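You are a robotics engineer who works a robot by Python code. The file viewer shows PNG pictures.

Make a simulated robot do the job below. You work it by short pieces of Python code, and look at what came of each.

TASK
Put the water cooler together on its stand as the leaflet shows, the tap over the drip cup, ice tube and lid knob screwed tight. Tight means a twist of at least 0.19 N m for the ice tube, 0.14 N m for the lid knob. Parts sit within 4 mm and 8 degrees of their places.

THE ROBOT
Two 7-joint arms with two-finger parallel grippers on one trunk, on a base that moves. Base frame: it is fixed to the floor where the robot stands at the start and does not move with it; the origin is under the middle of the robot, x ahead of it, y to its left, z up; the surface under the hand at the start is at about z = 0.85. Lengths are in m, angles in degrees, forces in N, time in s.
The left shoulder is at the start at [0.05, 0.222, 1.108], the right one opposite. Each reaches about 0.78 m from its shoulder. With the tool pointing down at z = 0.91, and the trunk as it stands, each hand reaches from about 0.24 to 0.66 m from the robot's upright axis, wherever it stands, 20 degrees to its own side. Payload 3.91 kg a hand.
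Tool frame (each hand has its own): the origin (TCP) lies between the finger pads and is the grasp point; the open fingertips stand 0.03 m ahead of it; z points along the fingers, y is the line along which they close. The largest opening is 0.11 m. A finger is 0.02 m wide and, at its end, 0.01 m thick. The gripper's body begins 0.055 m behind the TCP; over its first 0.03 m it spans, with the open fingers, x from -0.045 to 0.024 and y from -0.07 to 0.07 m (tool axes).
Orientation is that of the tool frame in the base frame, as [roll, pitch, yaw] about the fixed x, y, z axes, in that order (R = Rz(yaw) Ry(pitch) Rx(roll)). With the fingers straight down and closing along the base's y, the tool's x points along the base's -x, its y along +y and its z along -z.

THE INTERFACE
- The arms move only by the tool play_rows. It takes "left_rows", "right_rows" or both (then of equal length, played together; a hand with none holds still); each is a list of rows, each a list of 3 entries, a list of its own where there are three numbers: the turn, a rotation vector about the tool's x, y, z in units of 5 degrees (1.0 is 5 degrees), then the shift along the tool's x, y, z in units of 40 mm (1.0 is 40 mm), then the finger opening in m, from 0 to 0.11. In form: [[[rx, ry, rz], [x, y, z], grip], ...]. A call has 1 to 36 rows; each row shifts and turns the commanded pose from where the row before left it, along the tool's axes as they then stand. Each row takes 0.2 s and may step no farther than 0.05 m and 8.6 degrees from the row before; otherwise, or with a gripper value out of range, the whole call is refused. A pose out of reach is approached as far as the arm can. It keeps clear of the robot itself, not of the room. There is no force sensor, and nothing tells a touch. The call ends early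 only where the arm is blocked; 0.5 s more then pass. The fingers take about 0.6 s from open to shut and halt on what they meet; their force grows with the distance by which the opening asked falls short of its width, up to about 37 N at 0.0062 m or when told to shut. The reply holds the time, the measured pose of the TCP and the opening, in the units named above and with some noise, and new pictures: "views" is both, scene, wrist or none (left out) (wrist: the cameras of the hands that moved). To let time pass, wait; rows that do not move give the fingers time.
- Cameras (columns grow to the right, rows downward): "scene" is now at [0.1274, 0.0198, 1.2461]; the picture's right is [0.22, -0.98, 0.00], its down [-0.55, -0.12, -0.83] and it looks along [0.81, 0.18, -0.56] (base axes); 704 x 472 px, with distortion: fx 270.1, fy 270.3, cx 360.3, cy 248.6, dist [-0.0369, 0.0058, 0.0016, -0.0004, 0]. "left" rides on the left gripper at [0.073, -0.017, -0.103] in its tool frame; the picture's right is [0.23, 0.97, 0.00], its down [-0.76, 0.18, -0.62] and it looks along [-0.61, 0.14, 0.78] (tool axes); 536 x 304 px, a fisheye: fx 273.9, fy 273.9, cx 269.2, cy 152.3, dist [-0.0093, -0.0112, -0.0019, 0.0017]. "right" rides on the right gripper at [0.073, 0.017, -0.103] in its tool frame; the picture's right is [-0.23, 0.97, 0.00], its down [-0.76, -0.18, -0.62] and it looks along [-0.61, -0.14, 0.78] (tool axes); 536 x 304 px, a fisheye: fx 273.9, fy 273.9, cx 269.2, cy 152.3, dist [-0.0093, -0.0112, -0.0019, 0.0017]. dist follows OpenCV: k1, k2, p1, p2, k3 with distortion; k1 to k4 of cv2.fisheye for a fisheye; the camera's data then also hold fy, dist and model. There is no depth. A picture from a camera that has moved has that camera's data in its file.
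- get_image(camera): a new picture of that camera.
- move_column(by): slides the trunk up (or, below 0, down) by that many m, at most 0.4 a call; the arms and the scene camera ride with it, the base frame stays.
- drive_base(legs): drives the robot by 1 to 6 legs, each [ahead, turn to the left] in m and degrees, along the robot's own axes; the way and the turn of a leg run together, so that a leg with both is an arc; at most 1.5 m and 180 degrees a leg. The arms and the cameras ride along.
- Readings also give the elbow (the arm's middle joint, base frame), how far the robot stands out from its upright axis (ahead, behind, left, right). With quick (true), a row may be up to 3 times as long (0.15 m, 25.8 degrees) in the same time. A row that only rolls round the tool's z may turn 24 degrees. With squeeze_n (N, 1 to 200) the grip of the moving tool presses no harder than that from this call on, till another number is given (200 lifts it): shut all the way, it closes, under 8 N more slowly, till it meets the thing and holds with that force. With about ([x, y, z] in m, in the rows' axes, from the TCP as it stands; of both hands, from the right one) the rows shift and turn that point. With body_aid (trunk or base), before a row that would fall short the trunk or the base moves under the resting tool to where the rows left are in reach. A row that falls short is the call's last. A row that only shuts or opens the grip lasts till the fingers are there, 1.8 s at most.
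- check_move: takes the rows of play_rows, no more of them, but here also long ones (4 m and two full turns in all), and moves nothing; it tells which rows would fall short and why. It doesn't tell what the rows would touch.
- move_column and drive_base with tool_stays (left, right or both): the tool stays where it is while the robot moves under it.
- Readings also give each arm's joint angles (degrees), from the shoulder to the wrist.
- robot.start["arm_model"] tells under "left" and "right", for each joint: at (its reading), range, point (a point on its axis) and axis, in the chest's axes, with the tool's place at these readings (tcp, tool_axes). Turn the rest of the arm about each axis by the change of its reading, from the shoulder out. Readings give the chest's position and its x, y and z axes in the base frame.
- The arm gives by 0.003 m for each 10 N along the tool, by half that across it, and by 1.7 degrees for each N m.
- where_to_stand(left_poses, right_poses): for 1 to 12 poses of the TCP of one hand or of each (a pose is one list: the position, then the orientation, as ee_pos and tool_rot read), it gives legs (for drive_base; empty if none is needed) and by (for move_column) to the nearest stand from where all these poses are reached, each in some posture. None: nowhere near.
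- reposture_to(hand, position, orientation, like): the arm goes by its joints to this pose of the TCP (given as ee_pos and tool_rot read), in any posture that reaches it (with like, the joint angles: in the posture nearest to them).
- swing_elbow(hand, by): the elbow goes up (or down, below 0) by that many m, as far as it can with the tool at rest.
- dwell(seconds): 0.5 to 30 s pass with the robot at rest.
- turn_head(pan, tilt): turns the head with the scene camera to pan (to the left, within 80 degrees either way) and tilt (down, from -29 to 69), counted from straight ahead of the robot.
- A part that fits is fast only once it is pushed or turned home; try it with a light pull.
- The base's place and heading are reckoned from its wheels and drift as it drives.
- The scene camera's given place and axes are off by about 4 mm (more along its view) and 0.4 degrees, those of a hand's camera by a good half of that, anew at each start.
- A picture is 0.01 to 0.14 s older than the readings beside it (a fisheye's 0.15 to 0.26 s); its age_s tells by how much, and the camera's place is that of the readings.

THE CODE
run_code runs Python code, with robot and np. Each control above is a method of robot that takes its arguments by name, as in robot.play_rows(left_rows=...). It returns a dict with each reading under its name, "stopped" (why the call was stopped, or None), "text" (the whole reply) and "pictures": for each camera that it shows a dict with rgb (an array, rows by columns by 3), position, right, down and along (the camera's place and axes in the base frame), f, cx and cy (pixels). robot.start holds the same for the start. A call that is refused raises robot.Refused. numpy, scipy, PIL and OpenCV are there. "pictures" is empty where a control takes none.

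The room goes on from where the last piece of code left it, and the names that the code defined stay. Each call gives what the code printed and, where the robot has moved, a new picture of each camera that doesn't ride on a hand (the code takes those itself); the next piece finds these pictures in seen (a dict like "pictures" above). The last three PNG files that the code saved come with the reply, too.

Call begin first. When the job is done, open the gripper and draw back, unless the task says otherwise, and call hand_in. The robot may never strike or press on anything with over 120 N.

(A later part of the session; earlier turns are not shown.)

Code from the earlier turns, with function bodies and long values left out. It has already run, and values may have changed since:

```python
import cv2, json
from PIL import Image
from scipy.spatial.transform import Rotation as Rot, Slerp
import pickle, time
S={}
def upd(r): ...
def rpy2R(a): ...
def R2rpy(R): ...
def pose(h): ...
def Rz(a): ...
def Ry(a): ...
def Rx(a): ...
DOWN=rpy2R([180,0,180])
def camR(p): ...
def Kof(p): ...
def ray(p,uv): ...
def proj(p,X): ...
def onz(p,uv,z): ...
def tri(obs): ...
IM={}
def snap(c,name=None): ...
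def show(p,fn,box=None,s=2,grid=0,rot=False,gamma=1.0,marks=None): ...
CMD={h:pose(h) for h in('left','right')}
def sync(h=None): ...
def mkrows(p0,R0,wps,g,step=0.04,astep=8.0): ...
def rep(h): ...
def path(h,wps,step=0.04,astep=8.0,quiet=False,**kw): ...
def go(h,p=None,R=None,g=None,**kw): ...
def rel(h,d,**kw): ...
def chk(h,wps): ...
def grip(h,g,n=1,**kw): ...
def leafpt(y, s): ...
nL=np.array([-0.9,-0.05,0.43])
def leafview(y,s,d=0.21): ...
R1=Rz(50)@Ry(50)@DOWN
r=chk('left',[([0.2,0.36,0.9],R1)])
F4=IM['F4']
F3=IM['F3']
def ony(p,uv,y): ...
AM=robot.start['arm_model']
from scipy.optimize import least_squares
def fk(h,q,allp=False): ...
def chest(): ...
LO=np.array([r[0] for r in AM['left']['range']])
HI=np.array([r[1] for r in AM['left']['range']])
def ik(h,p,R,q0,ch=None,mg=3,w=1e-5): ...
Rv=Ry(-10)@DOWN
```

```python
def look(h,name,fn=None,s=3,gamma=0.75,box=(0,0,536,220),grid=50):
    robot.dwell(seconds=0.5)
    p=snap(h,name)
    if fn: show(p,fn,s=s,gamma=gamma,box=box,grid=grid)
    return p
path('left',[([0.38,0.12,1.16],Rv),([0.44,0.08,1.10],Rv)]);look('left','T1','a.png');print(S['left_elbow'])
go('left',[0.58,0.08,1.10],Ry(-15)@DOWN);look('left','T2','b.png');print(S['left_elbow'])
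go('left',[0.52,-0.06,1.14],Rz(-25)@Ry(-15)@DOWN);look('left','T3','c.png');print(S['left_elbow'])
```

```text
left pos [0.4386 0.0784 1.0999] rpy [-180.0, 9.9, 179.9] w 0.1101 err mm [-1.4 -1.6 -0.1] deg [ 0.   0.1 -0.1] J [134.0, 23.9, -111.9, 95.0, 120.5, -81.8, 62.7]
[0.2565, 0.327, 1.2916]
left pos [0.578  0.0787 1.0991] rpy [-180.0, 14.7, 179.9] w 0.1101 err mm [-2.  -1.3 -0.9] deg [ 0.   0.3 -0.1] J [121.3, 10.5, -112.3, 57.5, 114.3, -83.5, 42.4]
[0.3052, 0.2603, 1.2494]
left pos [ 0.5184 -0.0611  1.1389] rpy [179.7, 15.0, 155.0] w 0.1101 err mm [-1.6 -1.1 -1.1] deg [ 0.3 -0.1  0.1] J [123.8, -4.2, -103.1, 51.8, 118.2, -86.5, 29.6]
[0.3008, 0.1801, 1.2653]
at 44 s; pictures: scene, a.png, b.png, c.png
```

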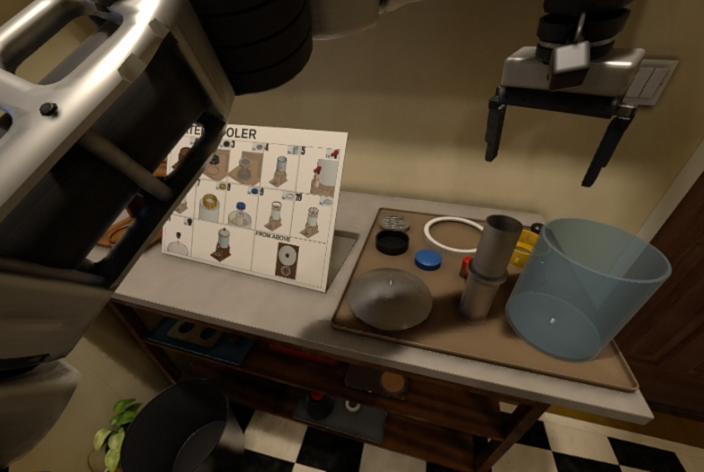

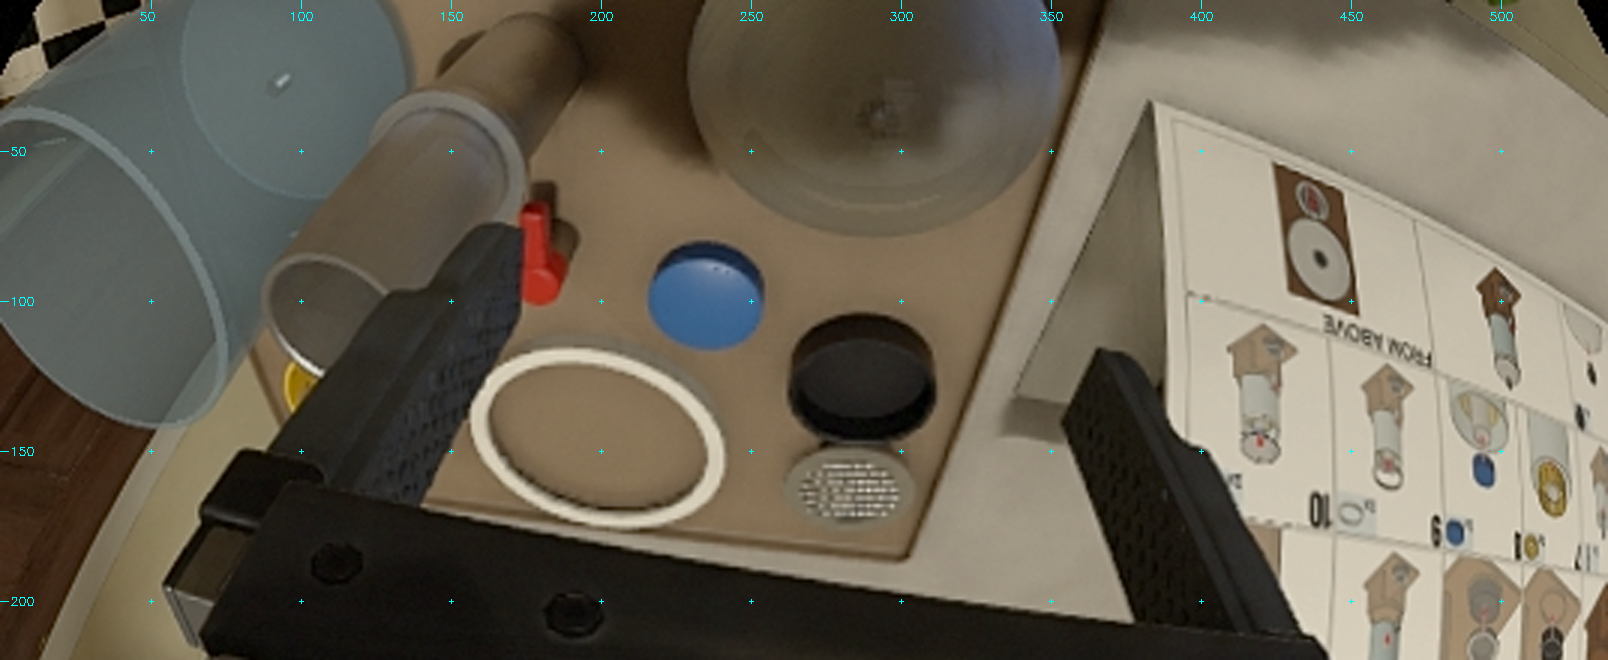

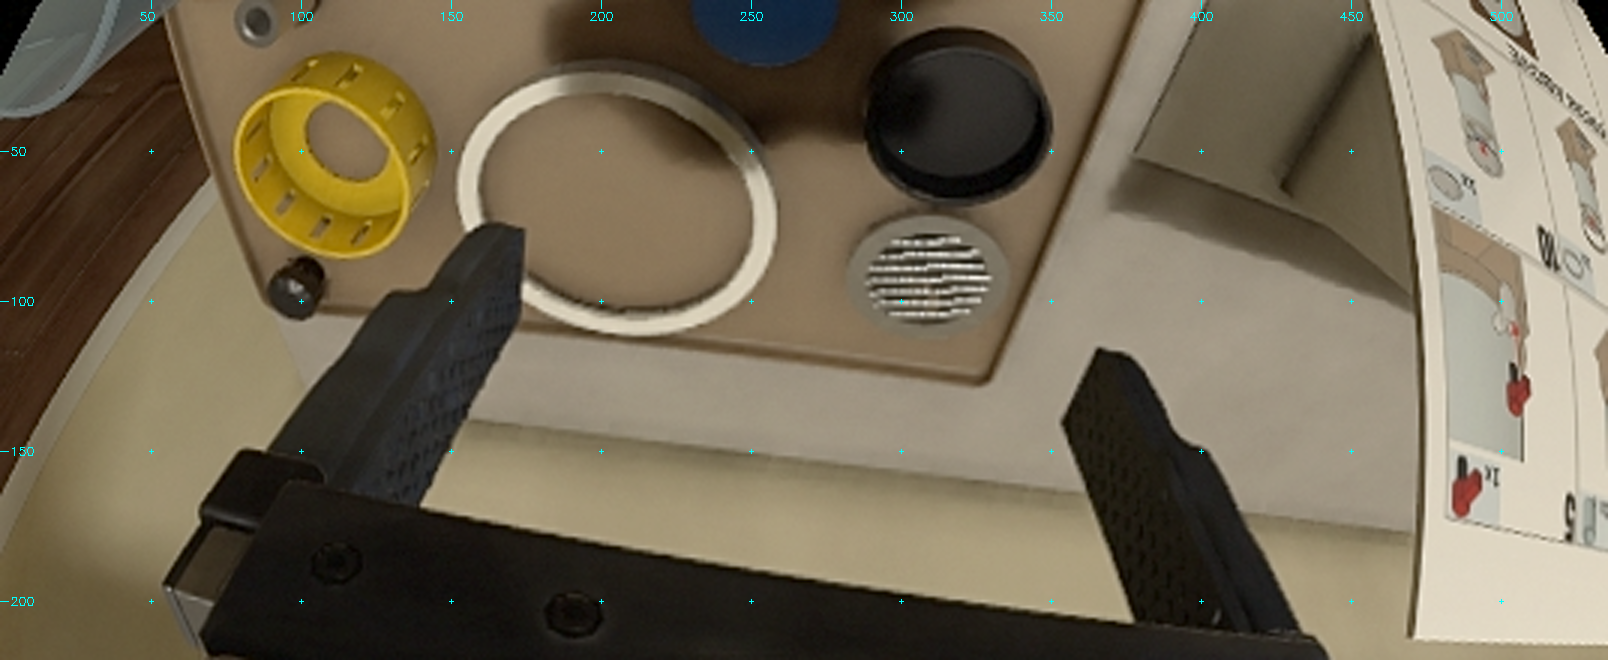

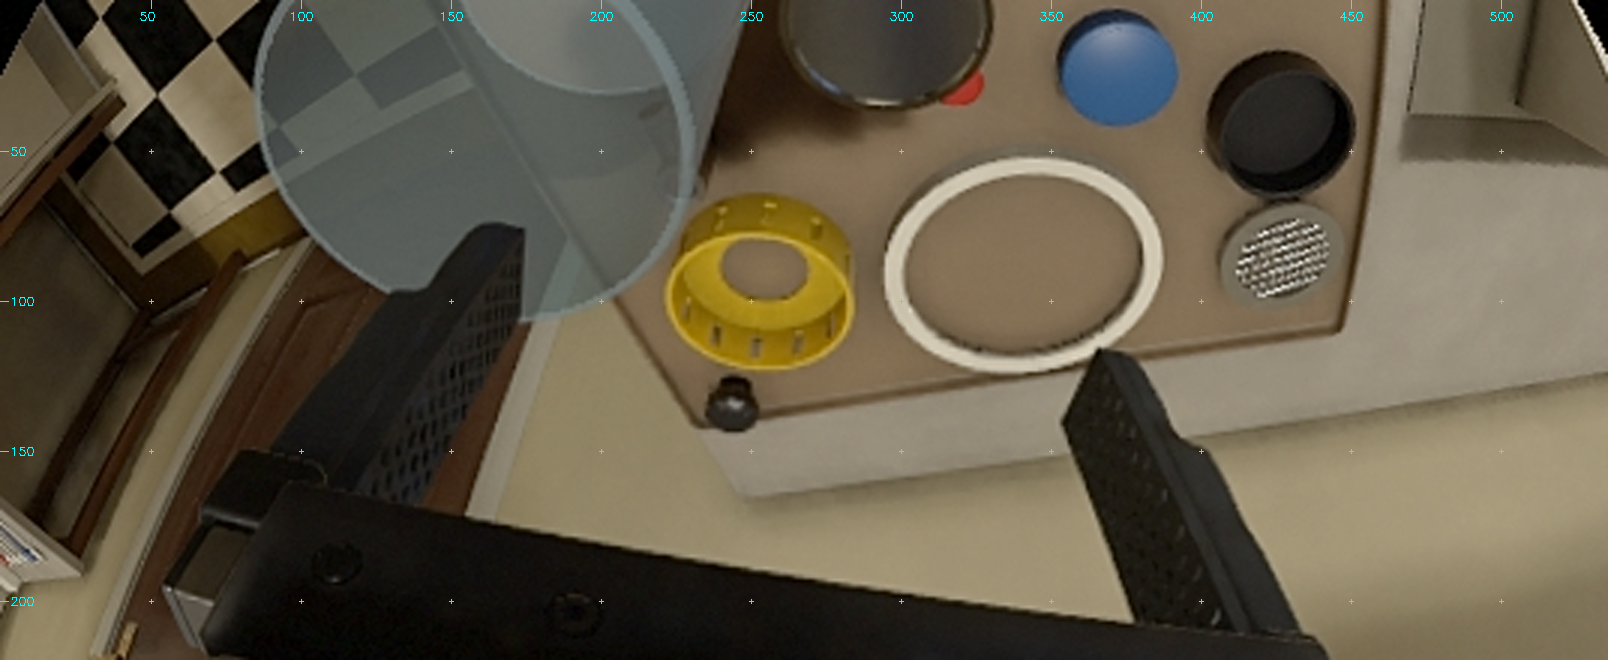

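```python
path('left',[([0.4,0.05,1.18],Ry(-10)@DOWN),([0.36,0.3,1.18],Ry(-20)@DOWN)])
Lc=leafpt(0.42,0.5)
def calpose(tilt,roll,yaw,d):
    R=Rz(yaw)@Ry(-tilt)@DOWN@Rz(roll)
    v=R@np.array([-0.33,0.08,0.94]);v/=np.linalg.norm(v)
    C=Lc-d*v
    return C-R@np.array([0.073,-0.017,-0.103]),R
cal=[(35,0,0,0.28),(40,45,0,0.28),(50,90,0,0.27),(60,135,0,0.27),(45,45,25,0.27),(35,0,-25,0.27),(40,-45,0,0.28),(50,-90,0,0.27),(15,0,0,0.28)]
W=[calpose(*c) for c in cal]
for p,R in W: print(p,R[:,2],(p+0.03*R[:,2]-Lc)@nL)
chk('left',W)
```

```text
left pos [0.358  0.2987 1.1809] rpy [-179.8, 20.1, 179.6] w 0.1101 err mm [-2.  -1.3  0.9] deg [-0.2 -0.1 -0.5] J [152.0, 66.2, -108.9, 111.8, 112.8, -102.0, 45.1]
[0.3937 0.4146 1.1162] [ 0.5736  0.     -0.8192] 0.12301174379877627
[0.3851 0.4299 1.1075] [ 0.6428  0.     -0.766 ] 0.12510646790749608
[0.383  0.4361 1.0895] [ 0.766   0.     -0.6428] 0.11714965859301865
[0.375  0.4347 1.0785] [ 0.866  0.    -0.5  ] 0.11889806318295526
[0.392  0.3779 1.0924] [ 0.6409  0.2988 -0.7071] 0.11529009660819982
[0.4092 0.458  1.1104] [ 0.5198 -0.2424 -0.8192] 0.10620630488059163
[0.3909 0.4024 1.1125] [ 0.6428  0.     -0.766 ] 0.12332035445141161
[0.3889 0.4039 1.0966] [ 0.766   0.     -0.6428] 0.11646682981350624
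[0.4413 0.4146 1.1458] [ 0.2588  0.     -0.9659] 0.09951583070070635
every row is in reach
at 47 s; pictures: scene
```

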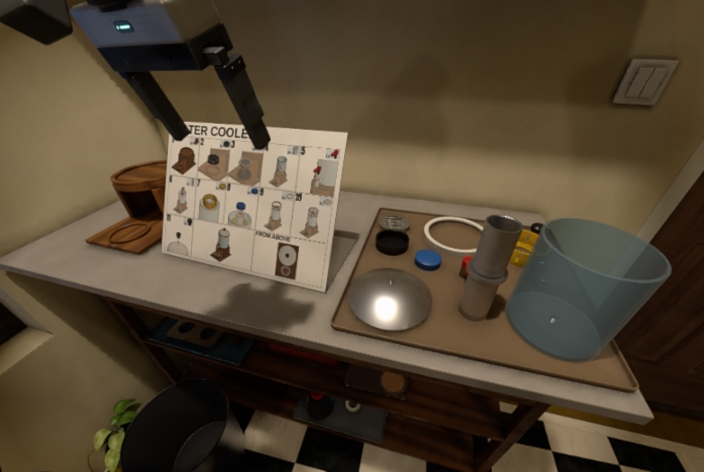

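```python
def snapn(c,name=None,n=4):
    ps=[snap(c) for i in range(n)]
    p=dict(ps[-1]);p['rgb']=np.mean([q['rgb'] for q in ps],0).round().astype(np.uint8)
    p['position']=np.mean([q['position'] for q in ps],0)
    R=Rot.from_matrix([camR(q) for q in ps]).mean().as_matrix()
    p['right'],p['down'],p['along']=R.T
    p['sd']=(np.std([q['position'] for q in ps],0),np.std([Rot.from_matrix(camR(q)@R.T).as_rotvec(degrees=True) for q in ps],0))
    p['cam']=c
    for h in('left','right'):
        p[h+'P']=np.mean([q['S'][h+'_ee_pos'] for q in ps],0)
        p[h+'R']=Rot.from_matrix([rpy2R(q['S'][h+'_tool_rot']) for q in ps]).mean().as_matrix()
    if name: IM[name]=p
    return p
t0=time.time()
for i,(p,R) in enumerate(W):
    if not go('left',p,R): break
    robot.dwell(seconds=0.6)
    q=snapn('left',f'C{i}');print(q['sd'],np.round((q['leftP']-p)*1000,1),S['chest position'])
print(time.time()-t0)
a=np.vstack([np.hstack([IM[f'C{3*j+i}']['rgb'] for i in range(3)]) for j in range(3)])
Image.fromarray(a).save('a.png')
```

```text
left pos [0.3937 0.4141 1.1153] rpy [179.9, 34.8, -180.0] w 0.1101 err mm [ 0.  -0.5 -0.9] deg [0.1 0.2 0.1] J [145.5, 90.1, -109.9, 115.6, 90.2, -90.8, 25.5]
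(array([0., 0., 0.]), array([0., 0., 0.])) [ 0.  -0.5 -0.9] [-0.0003, -0.0009, 1.1025]
left pos [0.3847 0.4298 1.1075] rpy [149.3, 26.9, 127.1] w 0.1101 err mm [-0.4 -0.1 -0. ] deg [ 0.1  0.1 -0.3] J [142.8, 96.9, -106.3, 118.8, 87.0, -87.6, -23.1]
(array([0., 0., 0.]), array([0., 0., 0.])) [-0.4 -0.1 -0. ] [-0.0004, -0.0006, 1.1025]
left pos [0.3824 0.4348 1.0884] rpy [129.9, 0.0, 90.0] w 0.1101 err mm [-0.6 -1.3 -1.1] deg [ 0.  -0.1 -0. ] J [144.1, 107.4, -109.6, 125.8, 79.7, -77.9, -70.5]
(array([0., 0., 0.]), array([0., 0., 0.])) [-0.6 -1.3 -1.1] [-0.0, 0.0002, 1.1048]
left pos [0.3743 0.4357 1.0783] rpy [129.1, -37.8, 63.4] w 0.1101 err mm [-0.7  1.  -0.2] deg [-0.  -0.1 -0.1] J [141.5, 116.8, -109.1, 132.0, 74.3, -67.7, -117.4]
(array([0., 0., 0.]), array([0., 0., 0.])) [-0.7  1.  -0.2] [0.0001, -0.0004, 1.1029]
left pos [0.3924 0.3776 1.092 ] rpy [144.4, 29.8, 149.9] w 0.1101 err mm [ 0.4 -0.3 -0.4] deg [ 0.4  0.  -0.2] J [143.1, 85.5, -114.8, 133.1, 69.4, -92.4, 22.2]
(array([0., 0., 0.]), array([0., 0., 0.])) [ 0.4 -0.3 -0.4] [-0.0005, 0.0, 1.1036]
left pos [0.4084 0.456  1.1106] rpy [-180.0, 34.8, 154.5] w 0.1101 err mm [-0.8 -2.   0.2] deg [ 0.1  0.2 -0.5] J [142.7, 90.1, -110.7, 97.4, 104.0, -88.1, -14.2]
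(array([0., 0., 0.]), array([0., 0., 0.])) [-0.8 -2.   0.2] [-0.0006, -0.0001, 1.1036]
left pos [0.3922 0.4026 1.1129] rpy [-149.3, 27.2, -127.7] w 0.1101 err mm [1.3 0.2 0.4] deg [ 0.1 -0.1 -0.3] J [138.9, 93.3, -103.1, 121.2, 87.4, -86.4, 72.8]
(array([0., 0., 0.]), array([0., 0., 0.])) [1.3 0.2 0.4] [-0.0005, -0.0001, 1.1036]
left pos [0.3879 0.4027 1.0964] rpy [-129.8, 0.1, -90.1] w 0.1101 err mm [-1.  -1.2 -0.2] deg [ 0.1 -0.2 -0.1] J [135.4, 101.9, -102.7, 129.1, 79.5, -75.9, 118.3]
(array([0., 0., 0.]), array([0., 0., 0.])) [-1.  -1.2 -0.2] [-0.0006, 0.0, 1.1036]
left pos [0.4408 0.4137 1.1457] rpy [179.9, 14.8, 179.7] w 0.1101 err mm [-0.5 -0.9 -0.1] deg [ 0.1  0.2 -0.3] J [133.9, 67.2, -104.1, 87.0, 100.5, -103.4, 19.3]
(array([0., 0., 0.]), array([0., 0., 0.])) [-0.5 -0.9 -0.1] [-0.0005, 0.0011, 1.1038]
46.88181805610657
at 70 s; pictures: scene, a.png
```

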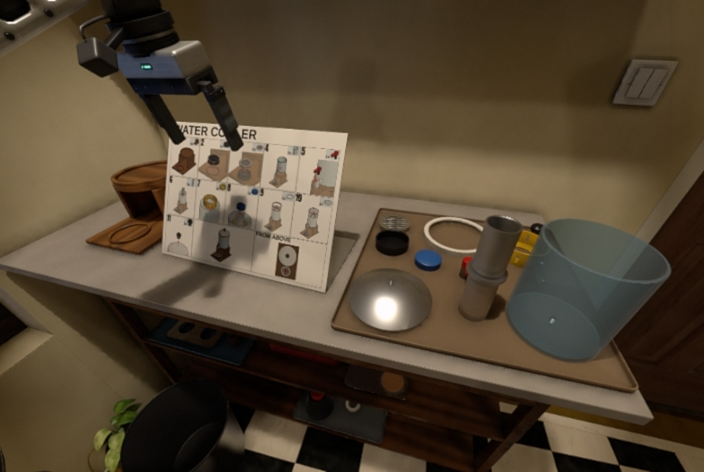

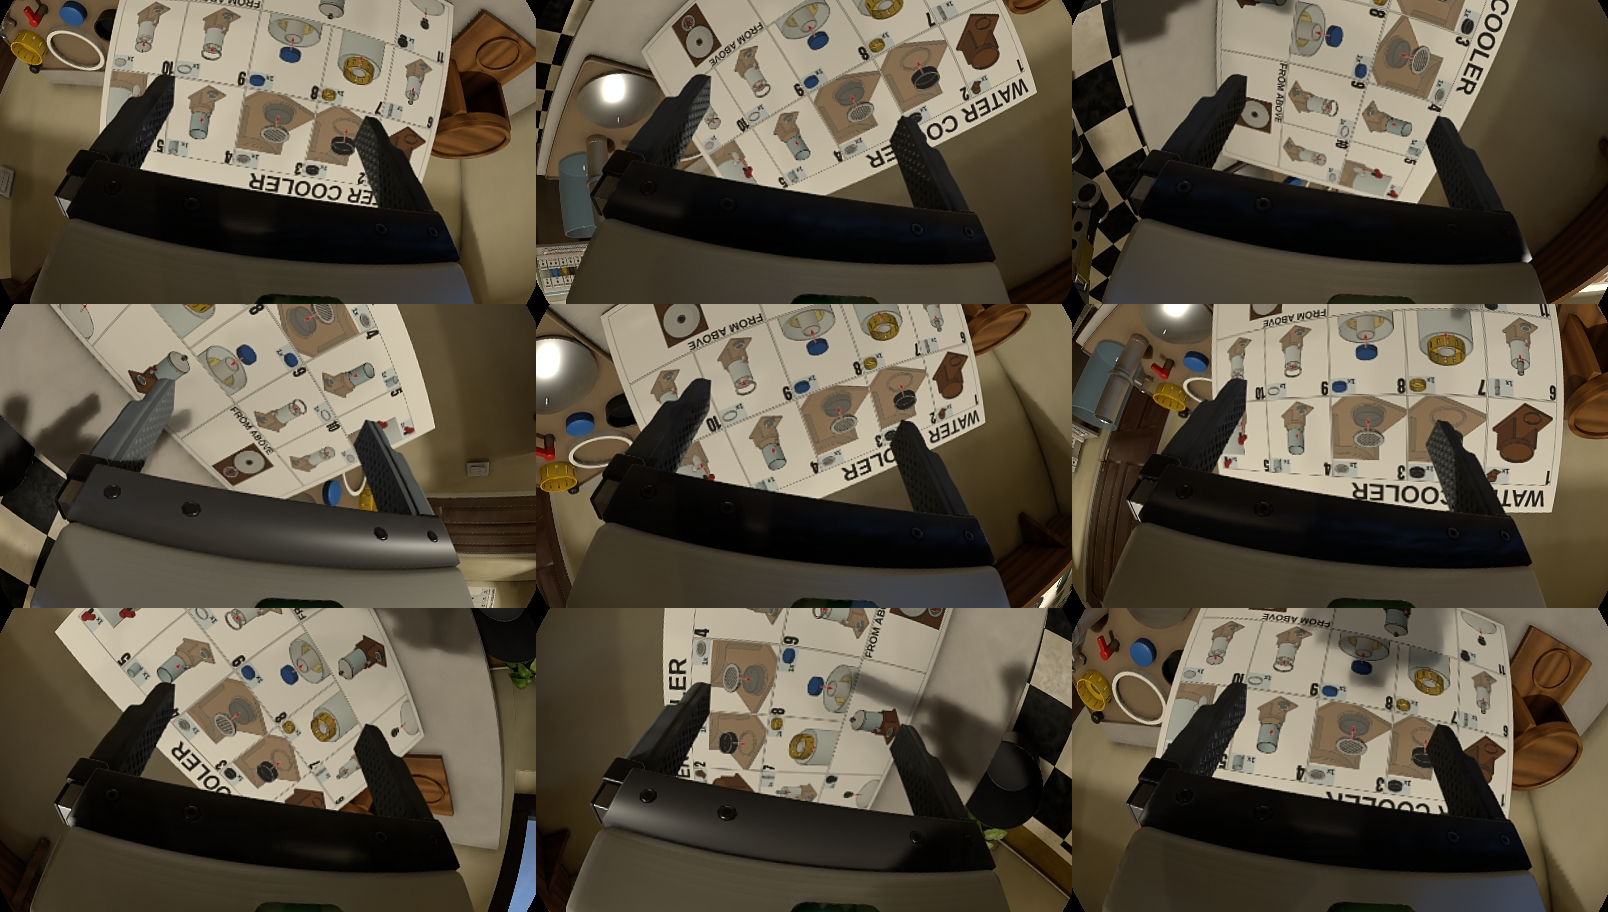

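```python
def gmask(cam):
    m=np.full((304,536),255,np.uint8)
    poly=np.array([(50,304),(50,185),(85,145),(125,92),(160,70),(180,72),(178,110),(145,168),(362,200),(349,140),(364,110),(380,112),(408,148),(445,210),(470,260),(480,304)])
    if cam=='right': poly=np.c_[538-poly[:,0],poly[:,1]]
    cv2.fillPoly(m,[poly.astype(np.int32)],0);m[:3]=0;m[:,:12]=0;m[:,-12:]=0
    return m
# leaflet plane frame
def planeframe(x):
    R=Rot.from_rotvec(x[:3]).as_matrix()@PF0[1];return PF0[0]+x[3:],R
ex=np.array([0.06,-1,0.]);ex/=np.linalg.norm(ex);ey=-np.array([0.131,0,0.266]);ey-=ex*(ex@ey);ey/=np.linalg.norm(ey)
PF0=(leafpt(0.63,1.02),np.array([ex,ey,np.cross(ex,ey)]).T)
RES=0.0007
GU,GV=np.meshgrid(np.arange(600)*RES,np.arange(450)*RES)
def rectify(p,PF,cam='left'):
    X=PF[0]+GU[...,None]*PF[1][:,0]+GV[...,None]*PF[1][:,1]
    uv=proj(p,X.reshape(-1,3)).reshape(450,600,2).astype(np.float32)
    g=cv2.cvtColor(p['rgb'],cv2.COLOR_RGB2GRAY).astype(np.float32)
    im=cv2.remap(g,uv[...,0],uv[...,1],cv2.INTER_CUBIC)
    m=cv2.remap(gmask(cam) if cam!='scene' else np.full(g.shape,255,np.uint8),uv[...,0],uv[...,1],cv2.INTER_NEAREST)
    im=np.log(np.maximum(im,0)+10);im=cv2.GaussianBlur(im,(0,0),1.2)-cv2.GaussianBlur(im,(0,0),8)
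    return im,m
def subpix(c):
    j,i=np.unravel_index(c.argmax(),c.shape)
    if 0<i<c.shape[1]-1 and 0<j<c.shape[0]-1:
        return i+0.5*(c[j,i-1]-c[j,i+1])/(c[j,i-1]-2*c[j,i]+c[j,i+1]),j+0.5*(c[j-1,i]-c[j+1,i])/(c[j-1,i]-2*c[j,i]+c[j+1,i]),c[j,i]
    return i,j,-1
def tracks(pics,PF,sr=14,cams=None):
    rs=[rectify(p,PF,cams[k] if cams else 'left') for k,p in enumerate(pics)];T=[];hw=16
    for v in range(45,410,30):
        for u in range(45,560,30):
            ok=[k for k,(im,m) in enumerate(rs) if m[v-hw-6:v+hw+7,u-hw-6:u+hw+7].min()>0]
            if len(ok)<3: continue
            k0=ok[0];t=rs[k0][0][v-hw:v+hw+1,u-hw:u+hw+1]
            gy,gx=np.gradient(t);ev=np.linalg.eigvalsh([[np.mean(gx*gx),np.mean(gx*gy)],[np.mean(gx*gy),np.mean(gy*gy)]])
            if ev[0]<2.5e-4: continue
            tr=[]
            for k in ok:
                c=cv2.matchTemplate(rs[k][0][v-hw-sr:v+hw+sr+1,u-hw-sr:u+hw+sr+1],t,cv2.TM_CCOEFF_NORMED)
                i,j,s=subpix(c)
                if s>0.85:
                    X=PF[0]+(u+i-sr)*RES*PF[1][:,0]+(v+j-sr)*RES*PF[1][:,1];tr.append((k,proj(pics[k],X)))
            if len(tr)>=3:T.append(((u*RES,v*RES),tr))
    return T
def moved(p,x,y=None):
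    q=dict(p);R=camR(p);q['position']=p['position']+R@x[3:6];R=R@Rot.from_rotvec(x[:3]).as_matrix()
    if y is not None: q['position']=q['position']+y[3:];R=Rot.from_rotvec(y[:3]).as_matrix()@R
    q['right'],q['down'],q['along']=R.T;return q
names=['L1','L2','L3','L4','L5','L6']+[f'C{i}' for i in range(9)]
pics=[IM[n] for n in names]
def BA(pics,T):
    n=len(pics);m=len(T)
    ob=[[ (j,uv) for j,(a,tr) in enumerate(T) for k,uv in tr if k==kk] for kk in range(n)]
    J=[np.array([o[0] for o in b],int) for b in ob];UV=[np.array([o[1] for o in b]).reshape(-1,2) for b in ob]
    a0=np.array([t[0] for t in T])
    def f(x):
        PF=planeframe(x[6:12]);a=a0+x[12+6*n:].reshape(-1,2);X=PF[0]+a@PF[1][:,:2].T;r=[]
        for k in range(n):
            y=x[12+6*k:18+6*k]
            if len(J[k]): r.append(((proj(moved(pics[k],x[:6],y),X[J[k]])-UV[k])/0.3).ravel())
            r.append(y/np.r_[[0.002]*3,[0.0006]*3])
        r.append(x[:6]/np.r_[[0.005]*3,[0.003]*3]);r.append(x[12+6*n:]/0.05)
        return np.concatenate(r)
    s=least_squares(f,np.zeros(12+6*n+2*m),loss='soft_l1',x_scale=0.001,max_nfev=15)
    return s,a0+s.x[12+6*n:].reshape(-1,2)
T=tracks(pics,PF0);print(len(T),sum(len(t[1]) for t in T))
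t0=time.time();s,a=BA(pics,T);print(time.time()-t0)
print('cam',np.degrees(s.x[:3]),s.x[3:6]*1000,'plane',s.x[6:12],'rms',np.median(np.abs(s.fun)))
Y=s.x[12:12+6*len(pics)].reshape(-1,6);print(np.c_[np.degrees(Y[:,:3]),Y[:,3:]*1000].round(2))
```

```text
107 539
12.509417057037354
cam [-0.1419  0.0231  0.2652] [-0.5021  1.2562  4.4   ] plane [-0.0082  0.0138 -0.0006  0.0055  0.0038 -0.0014] rms 0.3726705853898693
[[-0.18 -0.07  0.11 -3.67  6.46 -3.15]
 [-0.03  0.07 -0.09 -0.8  -6.2  -3.07]
 [-0.   -0.06 -0.   -1.65 -6.22  3.77]
 [ 0.14 -0.12  0.07 -3.1   3.04  3.47]
 [-0.02 -0.09 -0.05 -0.84 -0.25  5.05]
 [ 0.09 -0.06  0.02 -1.52  3.23  5.63]
 [-0.03  0.01  0.02  1.77  1.27 -1.02]
 [ 0.16 -0.04 -0.    0.97 -1.85 -1.74]
 [ 0.11 -0.04 -0.02  1.16 -2.11 -0.19]
 [ 0.2  -0.13 -0.02  1.31 -0.35  0.24]
 [-0.05 -0.   -0.18 -0.61  3.74  0.46]
 [ 0.25 -0.05 -0.01  0.6  -3.35 -2.09]
 [-0.17 -0.05  0.03  1.56  1.54 -1.23]
 [-0.15 -0.15  0.15  0.95  1.69  1.45]
 [ 0.12 -0.01  0.08 -1.09 -0.31 -4.13]]
at 70 s; pictures: none, as the robot has not moved
```

```python
def gn(f,x,it=6,c=2.0,eps=1e-6):
    for _ in range(it):
        r=f(x);Jm=np.array([(f(x+eps*e)-r)/eps for e in np.eye(len(x))]).T
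        w=1/np.sqrt(1+(r/c)**2)**0.5 if _>0 else np.ones(len(r))
        x=x-np.linalg.lstsq(Jm*w[:,None],r*w,rcond=None)[0]
    return x,f(x),np.linalg.pinv((Jm*w[:,None]).T@(Jm*w[:,None]))
def BA(pics,T):
    n=len(pics);m=len(T)
    ob=[[ (j,uv) for j,(a,tr) in enumerate(T) for k,uv in tr if k==kk] for kk in range(n)]
    J=[np.array([o[0] for o in b],int) for b in ob];UV=[np.array([o[1] for o in b]).reshape(-1,2) for b in ob]
    a0=np.array([t[0] for t in T])
    def f(x):
        PF=planeframe(x[6:12]);a=a0+x[12+6*n:].reshape(-1,2);X=PF[0]+a@PF[1][:,:2].T;r=[]
        for k in range(n):
            y=x[12+6*k:18+6*k]
            if len(J[k]): r.append(((proj(moved(pics[k],x[:6],y),X[J[k]])-UV[k])/0.3).ravel())
            r.append(y/np.r_[[0.002]*3,[0.0006]*3])
        r.append(x[:6]/np.r_[[0.005]*3,[0.003]*3]);r.append(x[12+6*n:]/0.5)
        return np.concatenate(r)
    x,r,cov=gn(f,np.zeros(12+6*n+2*m))
    return x,r,cov,a0+x[12+6*n:].reshape(-1,2)
x,r,cov,a=BA(pics,T)
print('cam',np.degrees(x[:3]),x[3:6]*1000,'sd',np.sqrt(np.diag(cov))[:6]*1000,'plane',x[6:12],'med',np.median(np.abs(r)))
Y=x[12:12+6*len(pics)].reshape(-1,6);print(np.c_[np.degrees(Y[:,:3]),Y[:,3:]*1000].round(2))
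```

```text
cam [-0.2697  0.017   0.0539] [-0.8648  0.5574 -2.9708] sd [1.1175 1.4491 1.8963 0.3711 0.6821 1.1186] plane [-0.0261  0.0655 -0.0059  0.0211  0.007  -0.0159] med 0.17632858676554028
[[-0.06  0.02 -0.04  0.28 -0.14 -0.23]
 [-0.01  0.01 -0.02 -0.04 -0.15 -0.08]
 [ 0.02  0.02  0.   -0.34 -0.05  0.35]
 [ 0.04 -0.04  0.   -0.02 -0.04  0.25]
 [-0.08  0.05 -0.01 -0.11 -0.09 -0.3 ]
 [ 0.04 -0.02 -0.07  0.13  0.08  0.02]
 [ 0.06 -0.07  0.01  0.79  1.26 -0.35]
 [-0.05  0.02  0.03 -0.08 -0.49 -0.6 ]
 [-0.04 -0.02 -0.07 -0.05 -0.67  0.15]
 [ 0.05  0.01 -0.03 -0.46  0.48  0.37]
 [ 0.02  0.04  0.06 -0.47  0.42 -0.05]
 [ 0.03  0.05  0.09  0.47 -0.   -0.63]
 [-0.05  0.02  0.01  0.12  0.01 -0.39]
 [-0.02 -0.05  0.09 -0.52 -0.42  1.39]
 [ 0.07 -0.03 -0.05  0.37  0.11  0.47]]
at 70 s; pictures: none, as the robot has not moved
```

```python
PF0=planeframe(x[6:12]);x1=x.copy()
pics2=[moved(p,x[:6],Y[k]) for k,p in enumerate(pics)]
T=tracks(pics2,PF0,sr=6);print(len(T),sum(len(t[1]) for t in T))
x,r,cov,a=BA(pics,T)
print('cam',np.degrees(x[:3]),x[3:6]*1000,'sd',np.sqrt(np.diag(cov))[:6]*1000,'plane',x[6:12],'med',np.median(np.abs(r)))
Y=x[12:12+6*len(pics)].reshape(-1,6);print(np.c_[np.degrees(Y[:,:3]),Y[:,3:]*1000].std(0))
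CAL={'left':x[:6].copy(),'right':np.zeros(6),'scene':np.zeros(6)}
PF=planeframe(x[6:12]);print(PF)
pics2=[moved(p,x[:6],Y[k]) for k,p in enumerate(pics)]
rs=[rectify(p,PF) for p in pics2]
Wt=[cv2.erode(m,np.ones((21,21),np.uint8))/255. for im,m in rs]
LEAF=(sum(im*w for (im,m),w in zip(rs,Wt))/(sum(Wt)+1e-6)).astype(np.float32)
Image.fromarray(np.clip(128+LEAF*200,0,255).astype(np.uint8)).save('a.png')
for n in list(IM):
    if n[0] in 'LCTF' and 'cal' not in IM[n]: IM[n]=moved(IM[n],CAL['left']);IM[n]['cal']=1
# finger check
p=IM['T2'];tp,tR=np.array(p['S']['left_ee_pos']),rpy2R(p['S']['left_tool_rot'])
pts=[[sx*0.01,sy*0.055,z] for sx in(-1,1) for sy in(-1,1) for z in np.linspace(-0.03,0.03,7)]
show(p,'b.png',s=4,box=(100,50,440,220),gamma=0.5,marks=[(proj(p,tp+np.array(pts)@tR.T),(255,0,0))])
```

```text
134 871
cam [-0.2538  0.006   0.0531] [-0.7668  0.8194 -3.2416] sd [0.9436 1.2965 1.7205 0.3166 0.6353 1.0373] plane [-0.0001  0.0006 -0.     -0.0002  0.0001  0.0002] med 0.10015454274087196
[0.0596 0.037  0.0558 0.3953 0.4358 0.5385]
(array([0.578 , 0.6371, 1.1186]), array([[ 0.0547, -0.4989,  0.8649],
       [-0.9983, -0.0468,  0.0362],
       [ 0.0224, -0.8654, -0.5006]]))
at 70 s; pictures: a.png, b.png
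```

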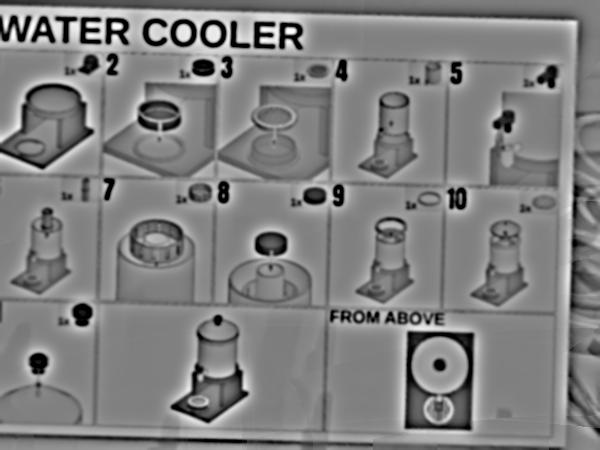

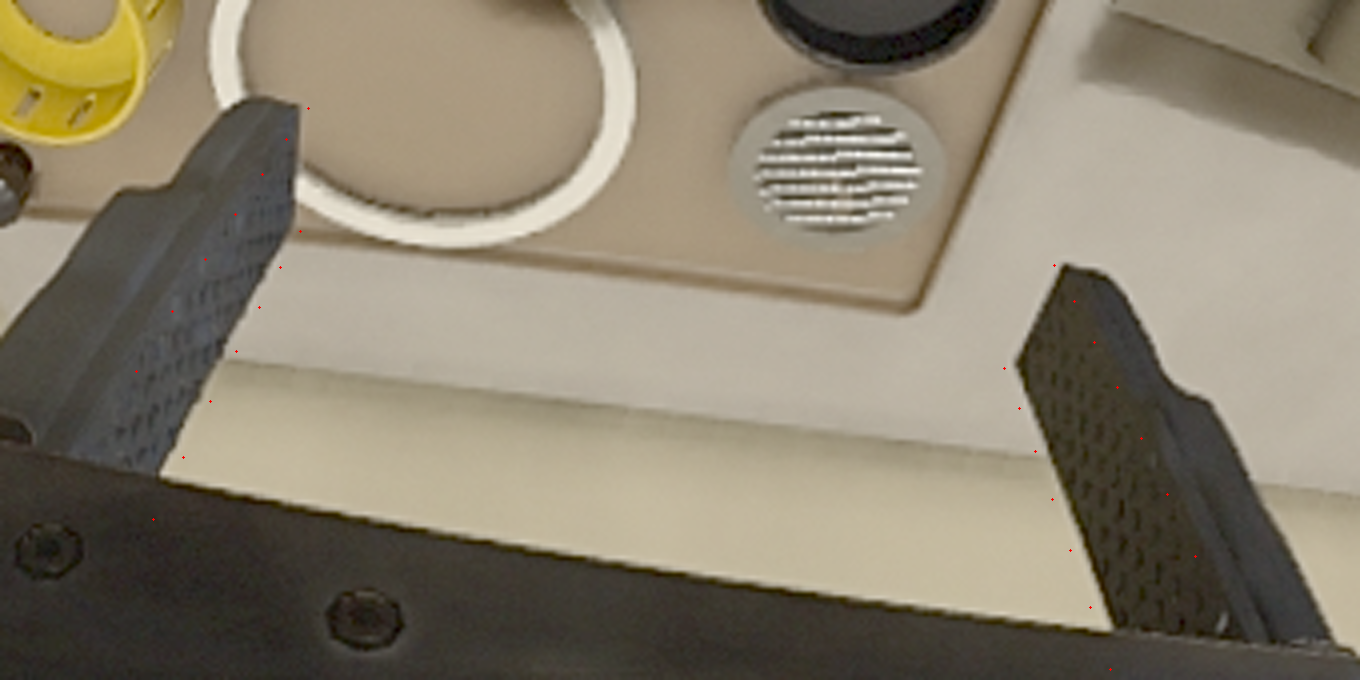

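```python
def snap(c,name=None):
    r=robot.get_image(camera=c); upd(r); p=moved(r['pictures'][c],CAL[c]);p['cal']=1;p['cam']=c
    p['S']=dict(S)
    if name: IM[name]=p
    return p
def snapn(c,name=None,n=3):
    ps=[]
    for i in range(n):
        robot.dwell(seconds=0.5);ps.append(snap(c))
    p=dict(ps[-1]);p['rgb']=np.mean([q['rgb'] for q in ps],0).round().astype(np.uint8)
    p['position']=np.mean([q['position'] for q in ps],0)
    R=Rot.from_matrix([camR(q) for q in ps]).mean().as_matrix()
    p['right'],p['down'],p['along']=R.T
    for h in('left','right'):
        p[h+'P']=np.mean([q['S'][h+'_ee_pos'] for q in ps],0)
        p[h+'R']=Rot.from_matrix([rpy2R(q['S'][h+'_tool_rot']) for q in ps]).mean().as_matrix()
    if name: IM[name]=p
    return p
def look(h,name,fn=None,s=3,gamma=0.75,box=(0,0,536,220),grid=50,n=2):
    p=snapn(h,name,n)
    if fn: show(p,fn,s=s,gamma=gamma,box=box,grid=grid)
    return p
def circ(c,a=None,n=90,Rc=None):
    a=np.linspace(0,2*np.pi,n,endpoint=False) if a is None else np.array(a)
    d=np.c_[c[3]*np.cos(a),c[3]*np.sin(a),0*a]
    if Rc is not None: d=d@Rc.T
    return np.array(c[:3])+d
def cres(p,uv,c,Rc=None):
    # signed pixel distance of points from projected circle
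    uv=np.array(uv,float).reshape(-1,2);q=proj(p,circ(c,n=240,Rc=Rc));t=np.roll(q,-1,0)-np.roll(q,1,0);t/=np.linalg.norm(t,axis=1)[:,None]
    i=np.argmin(((uv[:,None]-q[None])**2).sum(2),1);d=uv-q[i]
    return d[:,0]*t[i,1]-d[:,1]*t[i,0]
def fitc(obs,c0,fix={},v=True):
    c0=np.array(c0,float)
    for k in fix:c0[k]=fix[k]
    fr=[i for i in range(4) if i not in fix]
    def f(x):
        c=c0.copy();c[fr]=x;return np.concatenate([cres(p,uv,c) for p,uv in obs if len(uv)])
    s=least_squares(f,c0[fr],loss='soft_l1',f_scale=0.4,x_scale=0.001,diff_step=None);c=c0.copy();c[fr]=s.x
    if v: print('circle',c,'med px',np.median(np.abs(s.fun)).round(2),'n',len(s.fun))
    return c
from scipy.ndimage import map_coordinates
def edges(p,c,w=2.5,pol=0,ch=None,arc=None,thr=3,n=90,Rc=None,mask=True):
    a=np.linspace(0,2*np.pi,n,endpoint=False) if arc is None else np.radians(np.linspace(arc[0],arc[1],n))
    q=proj(p,circ(c,a,Rc=Rc));t=proj(p,circ(c,a+1e-3,Rc=Rc))-q;t/=np.linalg.norm(t,axis=1)[:,None];N=np.c_[t[:,1],-t[:,0]]
    o=proj(p,circ([c[0],c[1],c[2],c[3]*1.01],a,Rc=Rc))-q;N*=np.sign((N*o).sum(1))[:,None]
    im=p['rgb'].astype(float);s=np.arange(-w-.5,w+.51,0.25);out=[]
    M=gmask(p.get('cam','left')) if (mask and im.shape[0]==304) else np.full(im.shape[:2],255)
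    chs=[im[...,k] for k in range(3)] if (ch is None and pol==0) else [im@np.array(ch if ch is not None else [.33,.34,.33])]
    for i in range(len(a)):
        u,v=q[i]
        if not(3<u<im.shape[1]-4 and 3<v<im.shape[0]-4) or M[int(v),int(u)]==0: continue
        G=[]
        for g in chs:
            pr=np.mean([map_coordinates(g,(q[i]+s[:,None]*N[i]+e*t[i])[:,::-1].T,order=1) for e in(-1,0,1)],0);G.append(pr[4:]-pr[:-4])
        G=np.array(G);g=np.sqrt((G**2).mean(0)) if pol==0 else pol*G[0]
        k=g.argmax()
        if g[k]<thr or k==0 or k==len(g)-1: continue
        lo,hi=max(0,k-3),min(len(g),k+4);ww=np.maximum(g[lo:hi]-0.6*g[k],0)
        out.append(q[i]+(ww@s[2:-2][lo:hi]/ww.sum())*N[i])
    return np.array(out).reshape(-1,2)
def refc(ps,c,fix={},ws=(3,2,1.5),arcs=None,**kw):
    for w in ws:
        obs=[(p,edges(p,c,w,arc=None if arcs is None else arcs[k],**kw)) for k,p in enumerate(ps)]
        c=fitc(obs,c,fix,v=(w==ws[-1]))
    return c
def ov(p,cs,fn=None,s=5,pad=15,gamma=0.7,extra=None,grid=0,Rc=None):
    m=[(proj(p,circ(c,n=40,Rc=Rc)),[(255,0,0),(0,255,0),(0,128,255),(255,0,255)][i%4]) for i,c in enumerate(cs)]
    if extra is not None: m.append((proj(p,extra),(255,255,0)))
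    al=np.vstack([np.array(x[0]).reshape(-1,2) for x in m]);lo=al.min(0)-pad;hi=al.max(0)+pad
    return show(p,fn,box=(lo[0],lo[1],hi[0],hi[1]),s=s,gamma=gamma,marks=m,grid=grid)
def tile(ims,fn,cols=None):
    cols=cols or len(ims);rows=[]
    for i in range(0,len(ims),cols):
        r=ims[i:i+cols];H=max(a.shape[0] for a in r);rows.append(np.hstack([np.pad(a,((0,H-a.shape[0]),(0,4),(0,0))) for a in r]))
    Wd=max(a.shape[1] for a in rows);Image.fromarray(np.vstack([np.pad(a,((0,4),(0,Wd-a.shape[1]),(0,0))) for a in rows])).save(fn)
T1,T2,T3=IM['T1'],IM['T2'],IM['T3']
d3=lambda L:np.array(L,float)/3-1/3
PT={}
PT['gasket']=fitc([(T1,d3([(470,415),(580,347),(725,455),(620,528)])),(T2,d3([(456,185),(590,72),(777,215),(635,335)])),(T3,d3([(884,275),(1030,157),(1162,250),(1020,372)]))],[0.76,0,0.86,0.07])
PT['cup']=fitc([(T1,d3([(788,388),(862,335),(937,388),(862,443)])),(T2,d3([(865,125),(955,45),(1053,125),(955,207)])),(T3,d3([(1208,130),(1285,68),(1356,130),(1280,200)]))],[0.66,0.14,0.875,0.04])
PT['grate']=fitc([(T1,d3([(784,488),(850,446),(915,490),(850,533)])),(T2,d3([(848,275),(928,215),(1009,275),(928,338)])),(T3,d3([(1221,262),(1285,205),(1344,250),(1275,308)]))],[0.76,0.16,0.86,0.04])
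PT['blue']=fitc([(T1,d3([(648,300),(705,258),(763,303),(708,349)])),(T3,d3([(1062,78),(1120,25),(1178,75),(1120,125)]))],[0.63,0.05,0.87,0.03])
PT['yellow']=fitc([(T2,d3([(234,150),(295,86),(410,195),(345,257)])),(T3,d3([(666,295),(760,231),(854,305),(765,369)]))],[0.75,-0.16,0.89,0.05])
PT['jar']=fitc([(T1,d3([(25,108),(150,180),(230,350),(160,428),(0,318)])),(T3,d3([(255,90),(300,220),(400,297),(560,318),(660,260),(696,160),(635,0)]))],[0.52,-0.19,1.03,0.07])
PT['tube']=fitc([(T1,d3([(262,298),(315,254),(385,288),(300,364)])),(T3,d3([(782,20),(820,82),(885,108),(960,83),(994,20)]))],[0.51,-0.05,1.02,0.025])
PT['lid']=fitc([(T1,d3([(688,90),(745,190),(875,237),(1000,190),(1062,80)]))],[0.48,0.1,0.855,0.07],{2:0.855})
```

```text
circle [0.7286 0.0023 0.8712 0.08  ] med px 0.24 n 12
circle [0.6417 0.1454 0.8715 0.0408] med px 0.38 n 12
circle [0.7293 0.1611 0.8692 0.0409] med px 0.29 n 12
circle [0.6074 0.055  0.8681 0.0291] med px 0.45 n 8
circle [ 0.7069 -0.1425  0.8969  0.0511] med px 0.17 n 8
circle [ 0.5136 -0.176   1.0214  0.0757] med px 0.3 n 12
circle [ 0.4958 -0.0425  1.0392  0.0247] med px 0.39 n 9
circle [0.4753 0.1061 0.855  0.081 ] med px 0.18 n 5
at 70 s; pictures: none, as the robot has not moved
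```

```python
ODO=[np.eye(3),np.zeros(3)]   # world = R*odom + t
def pose(h): return ODO[0]@np.array(S[h+'_ee_pos'])+ODO[1], ODO[0]@rpy2R(S[h+'_tool_rot'])
def chest(): return ODO[0]@np.array(S['chest position'])+ODO[1],ODO[0]@np.array(S['chest axes']).T
def base():
    x,y,t=S['robot x, y, heading'];p=ODO[0]@[x,y,0]+ODO[1];return np.array([p[0],p[1],t+np.degrees(np.arctan2(ODO[0][1,0],ODO[0][0,0]))])
def xf(p,R,t):
    q=dict(p);q['position']=R@p['position']+t;q['right'],q['down'],q['along']=(R@camR(p)).T
    for h in('left','right'):
        if h+'P' in q: q[h+'P']=R@p[h+'P']+t;q[h+'R']=R@p[h+'R']
    return q
def snap(c,name=None):
    r=robot.get_image(camera=c); upd(r); p=xf(moved(r['pictures'][c],CAL[c]),*ODO);p['cal']=1;p['cam']=c
    p['S']=dict(S)
    for h in('left','right'): p[h+'P'],p[h+'R']=pose(h)
    if name: IM[name]=p
    return p
def snapn(c,name=None,n=3):
    ps=[]
    for i in range(n):
        robot.dwell(seconds=0.5);ps.append(snap(c))
    p=dict(ps[-1]);p['rgb']=np.mean([q['rgb'] for q in ps],0).round().astype(np.uint8)
    p['position']=np.mean([q['position'] for q in ps],0)
    R=Rot.from_matrix([camR(q) for q in ps]).mean().as_matrix()
    p['right'],p['down'],p['along']=R.T
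    for h in('left','right'):
        p[h+'P']=np.mean([q[h+'P'] for q in ps],0);p[h+'R']=Rot.from_matrix([q[h+'R'] for q in ps]).mean().as_matrix()
    if name: IM[name]=p
    return p
def mpose(h,n=4):
    L=[]
    for i in range(n): upd(robot.dwell(seconds=0.5));L.append(pose(h))
    return np.mean([l[0] for l in L],0),Rot.from_matrix([l[1] for l in L]).mean().as_matrix()
def rep(h):
    p,R=pose(h);e=Rot.from_matrix(R@CMD[h][1].T).as_rotvec(degrees=True)
    print(h,p,'w',S[h+'_gripper_width'],'err',np.round((p-CMD[h][0])*1000,1),np.round(e,1),'J',np.round(S[h+'_joint angles']).astype(int))
def leafmatch(p,sr=10,thr=0.75,blur=0):
    im,m=rectify(p,PF,p['cam']);hw=18;X=[];UV=[]
    L=cv2.GaussianBlur(LEAF,(0,0),blur) if blur else LEAF
    im=cv2.copyMakeBorder(im,sr,sr,sr,sr,cv2.BORDER_CONSTANT,value=0)
    for v in range(25,410,24):
        for u in range(25,540,24):
            if m[max(0,v-hw-4):v+hw+5,max(0,u-hw-4):u+hw+5].min()==0: continue
            t=L[v-hw:v+hw+1,u-hw:u+hw+1];gy,gx=np.gradient(LEAF[v-hw:v+hw+1,u-hw:u+hw+1])
            if np.linalg.eigvalsh([[np.mean(gx*gx),np.mean(gx*gy)],[np.mean(gx*gy),np.mean(gy*gy)]])[0]<2e-4: continue
            i,j,s=subpix(cv2.matchTemplate(im[v-hw:v+hw+2*sr+1,u-hw:u+hw+2*sr+1],t,cv2.TM_CCOEFF_NORMED))
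            if s>thr:
                X.append(PF[0]+u*RES*PF[1][:,0]+v*RES*PF[1][:,1]);UV.append(proj(p,PF[0]+(u+i-sr)*RES*PF[1][:,0]+(v+j-sr)*RES*PF[1][:,1]))
    return np.array(X).reshape(-1,3),np.array(UV).reshape(-1,2)
def column(by,**kw):
    r=upd(robot.move_column(by=by,**kw));print('column',r['stopped'],S['chest position'],S['trunk travel left (down, up)'])
    for h in('left','right'): CMD[h]=mpose(h,2)
go('left',[0.3,0.33,1.13],DOWN)
go('right',[0.3,-0.3,1.13],DOWN)
column(0.13)
R1=Rz(50)@Ry(50)@DOWN
r=chk('left',[([0.2,0.36,1.03],R1)])
if 'every row' in r['text']:
    go('left',[0.2,0.36,1.03],R1)
    look('left','F5','a.png',gamma=0.6,n=1)
    go('left',[0.3,0.33,1.22],DOWN)
```

```text
left [0.2984 0.3305 1.1297] w 0.1101 err [-1.6  0.5 -0.3] [ 0.2 -0.1 -0.2] J [ 149   74 -110  116  121 -115   46]
right [ 0.299  -0.298   1.1292] w 0.11 err [-1.   2.  -0.8] [0.1 0.  0. ] J [ 153   69 -116  118  -55  110 -130]
column None [0.001, 0.0009, 1.2331] [-0.476, 0.007]
every row is in reach
left [0.2004 0.3603 1.0286] w 0.1101 err [ 0.4  0.3 -1.4] [-0.1  0.2 -0.1] J [ 112  101 -125  112  125 -102   64]
left [0.298  0.3316 1.2199] w 0.1101 err [-2.   1.6 -0.1] [-0.   0.1  0.2] J [ 129   79  -95  121  116 -114   48]
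at 81 s; pictures: scene, a.png
```

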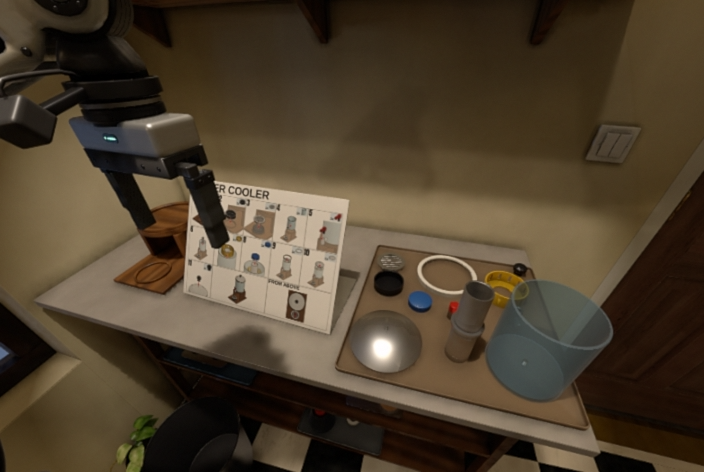

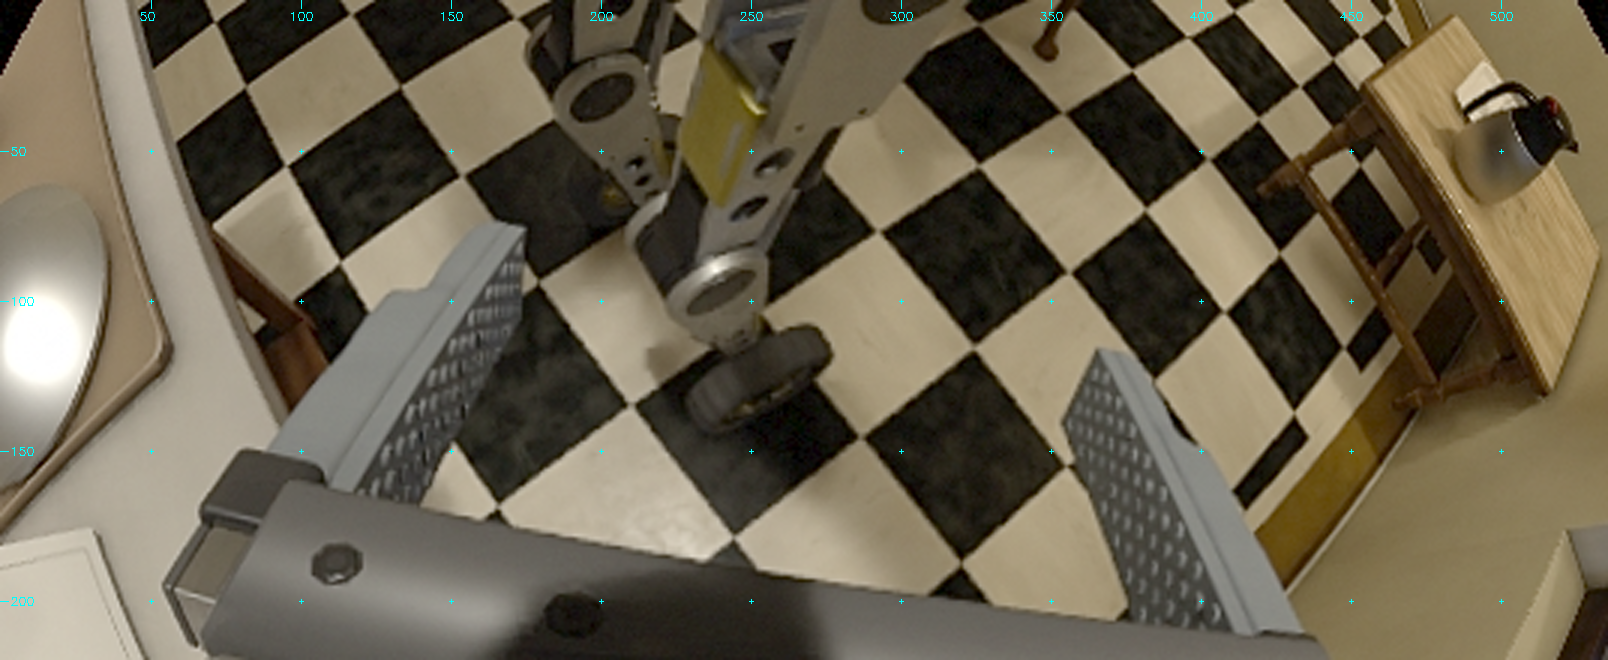

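```python
F5=IM['F5']
print('knee',ony(F5,(222,100),0.19),ony(F5,(237,95),0.19),'hip',ony(F5,(288,38),0.2))
go('left',[0.2,0.48,1.2],DOWN)
upd(robot.turn_head(pan=20,tilt=0));p=snap('scene','U1');show(p,'a.png',s=2,gamma=0.6,grid=50)
sc=[]
for pan,tilt in[(20,36),(45,30),(0,45),(35,55)]:
    upd(robot.turn_head(pan=pan,tilt=tilt));sc.append(snapn('scene',f'S{len(sc)}',2))
    X,UV=leafmatch(sc[-1],sr=14,blur=1.5);print(len(X),np.mean(proj(sc[-1],X)-UV,0) if len(X)>1 else None)
upd(robot.turn_head(pan=20,tilt=36))
```

```text
knee [0.1274 0.19   0.606 ] [0.0895 0.19   0.5897] hip [0.0132 0.2    0.7809]
left [0.2784 0.3637 1.2155] w 0.1101 err [  78.4 -116.3   15.5] [-0.2 -0.1  0.2] J [ 167   84 -131  122  115 -116   41]
0 None
0 None
8 [-2.6206  5.1509]
1 None
at 95 s; pictures: scene, a.png
```

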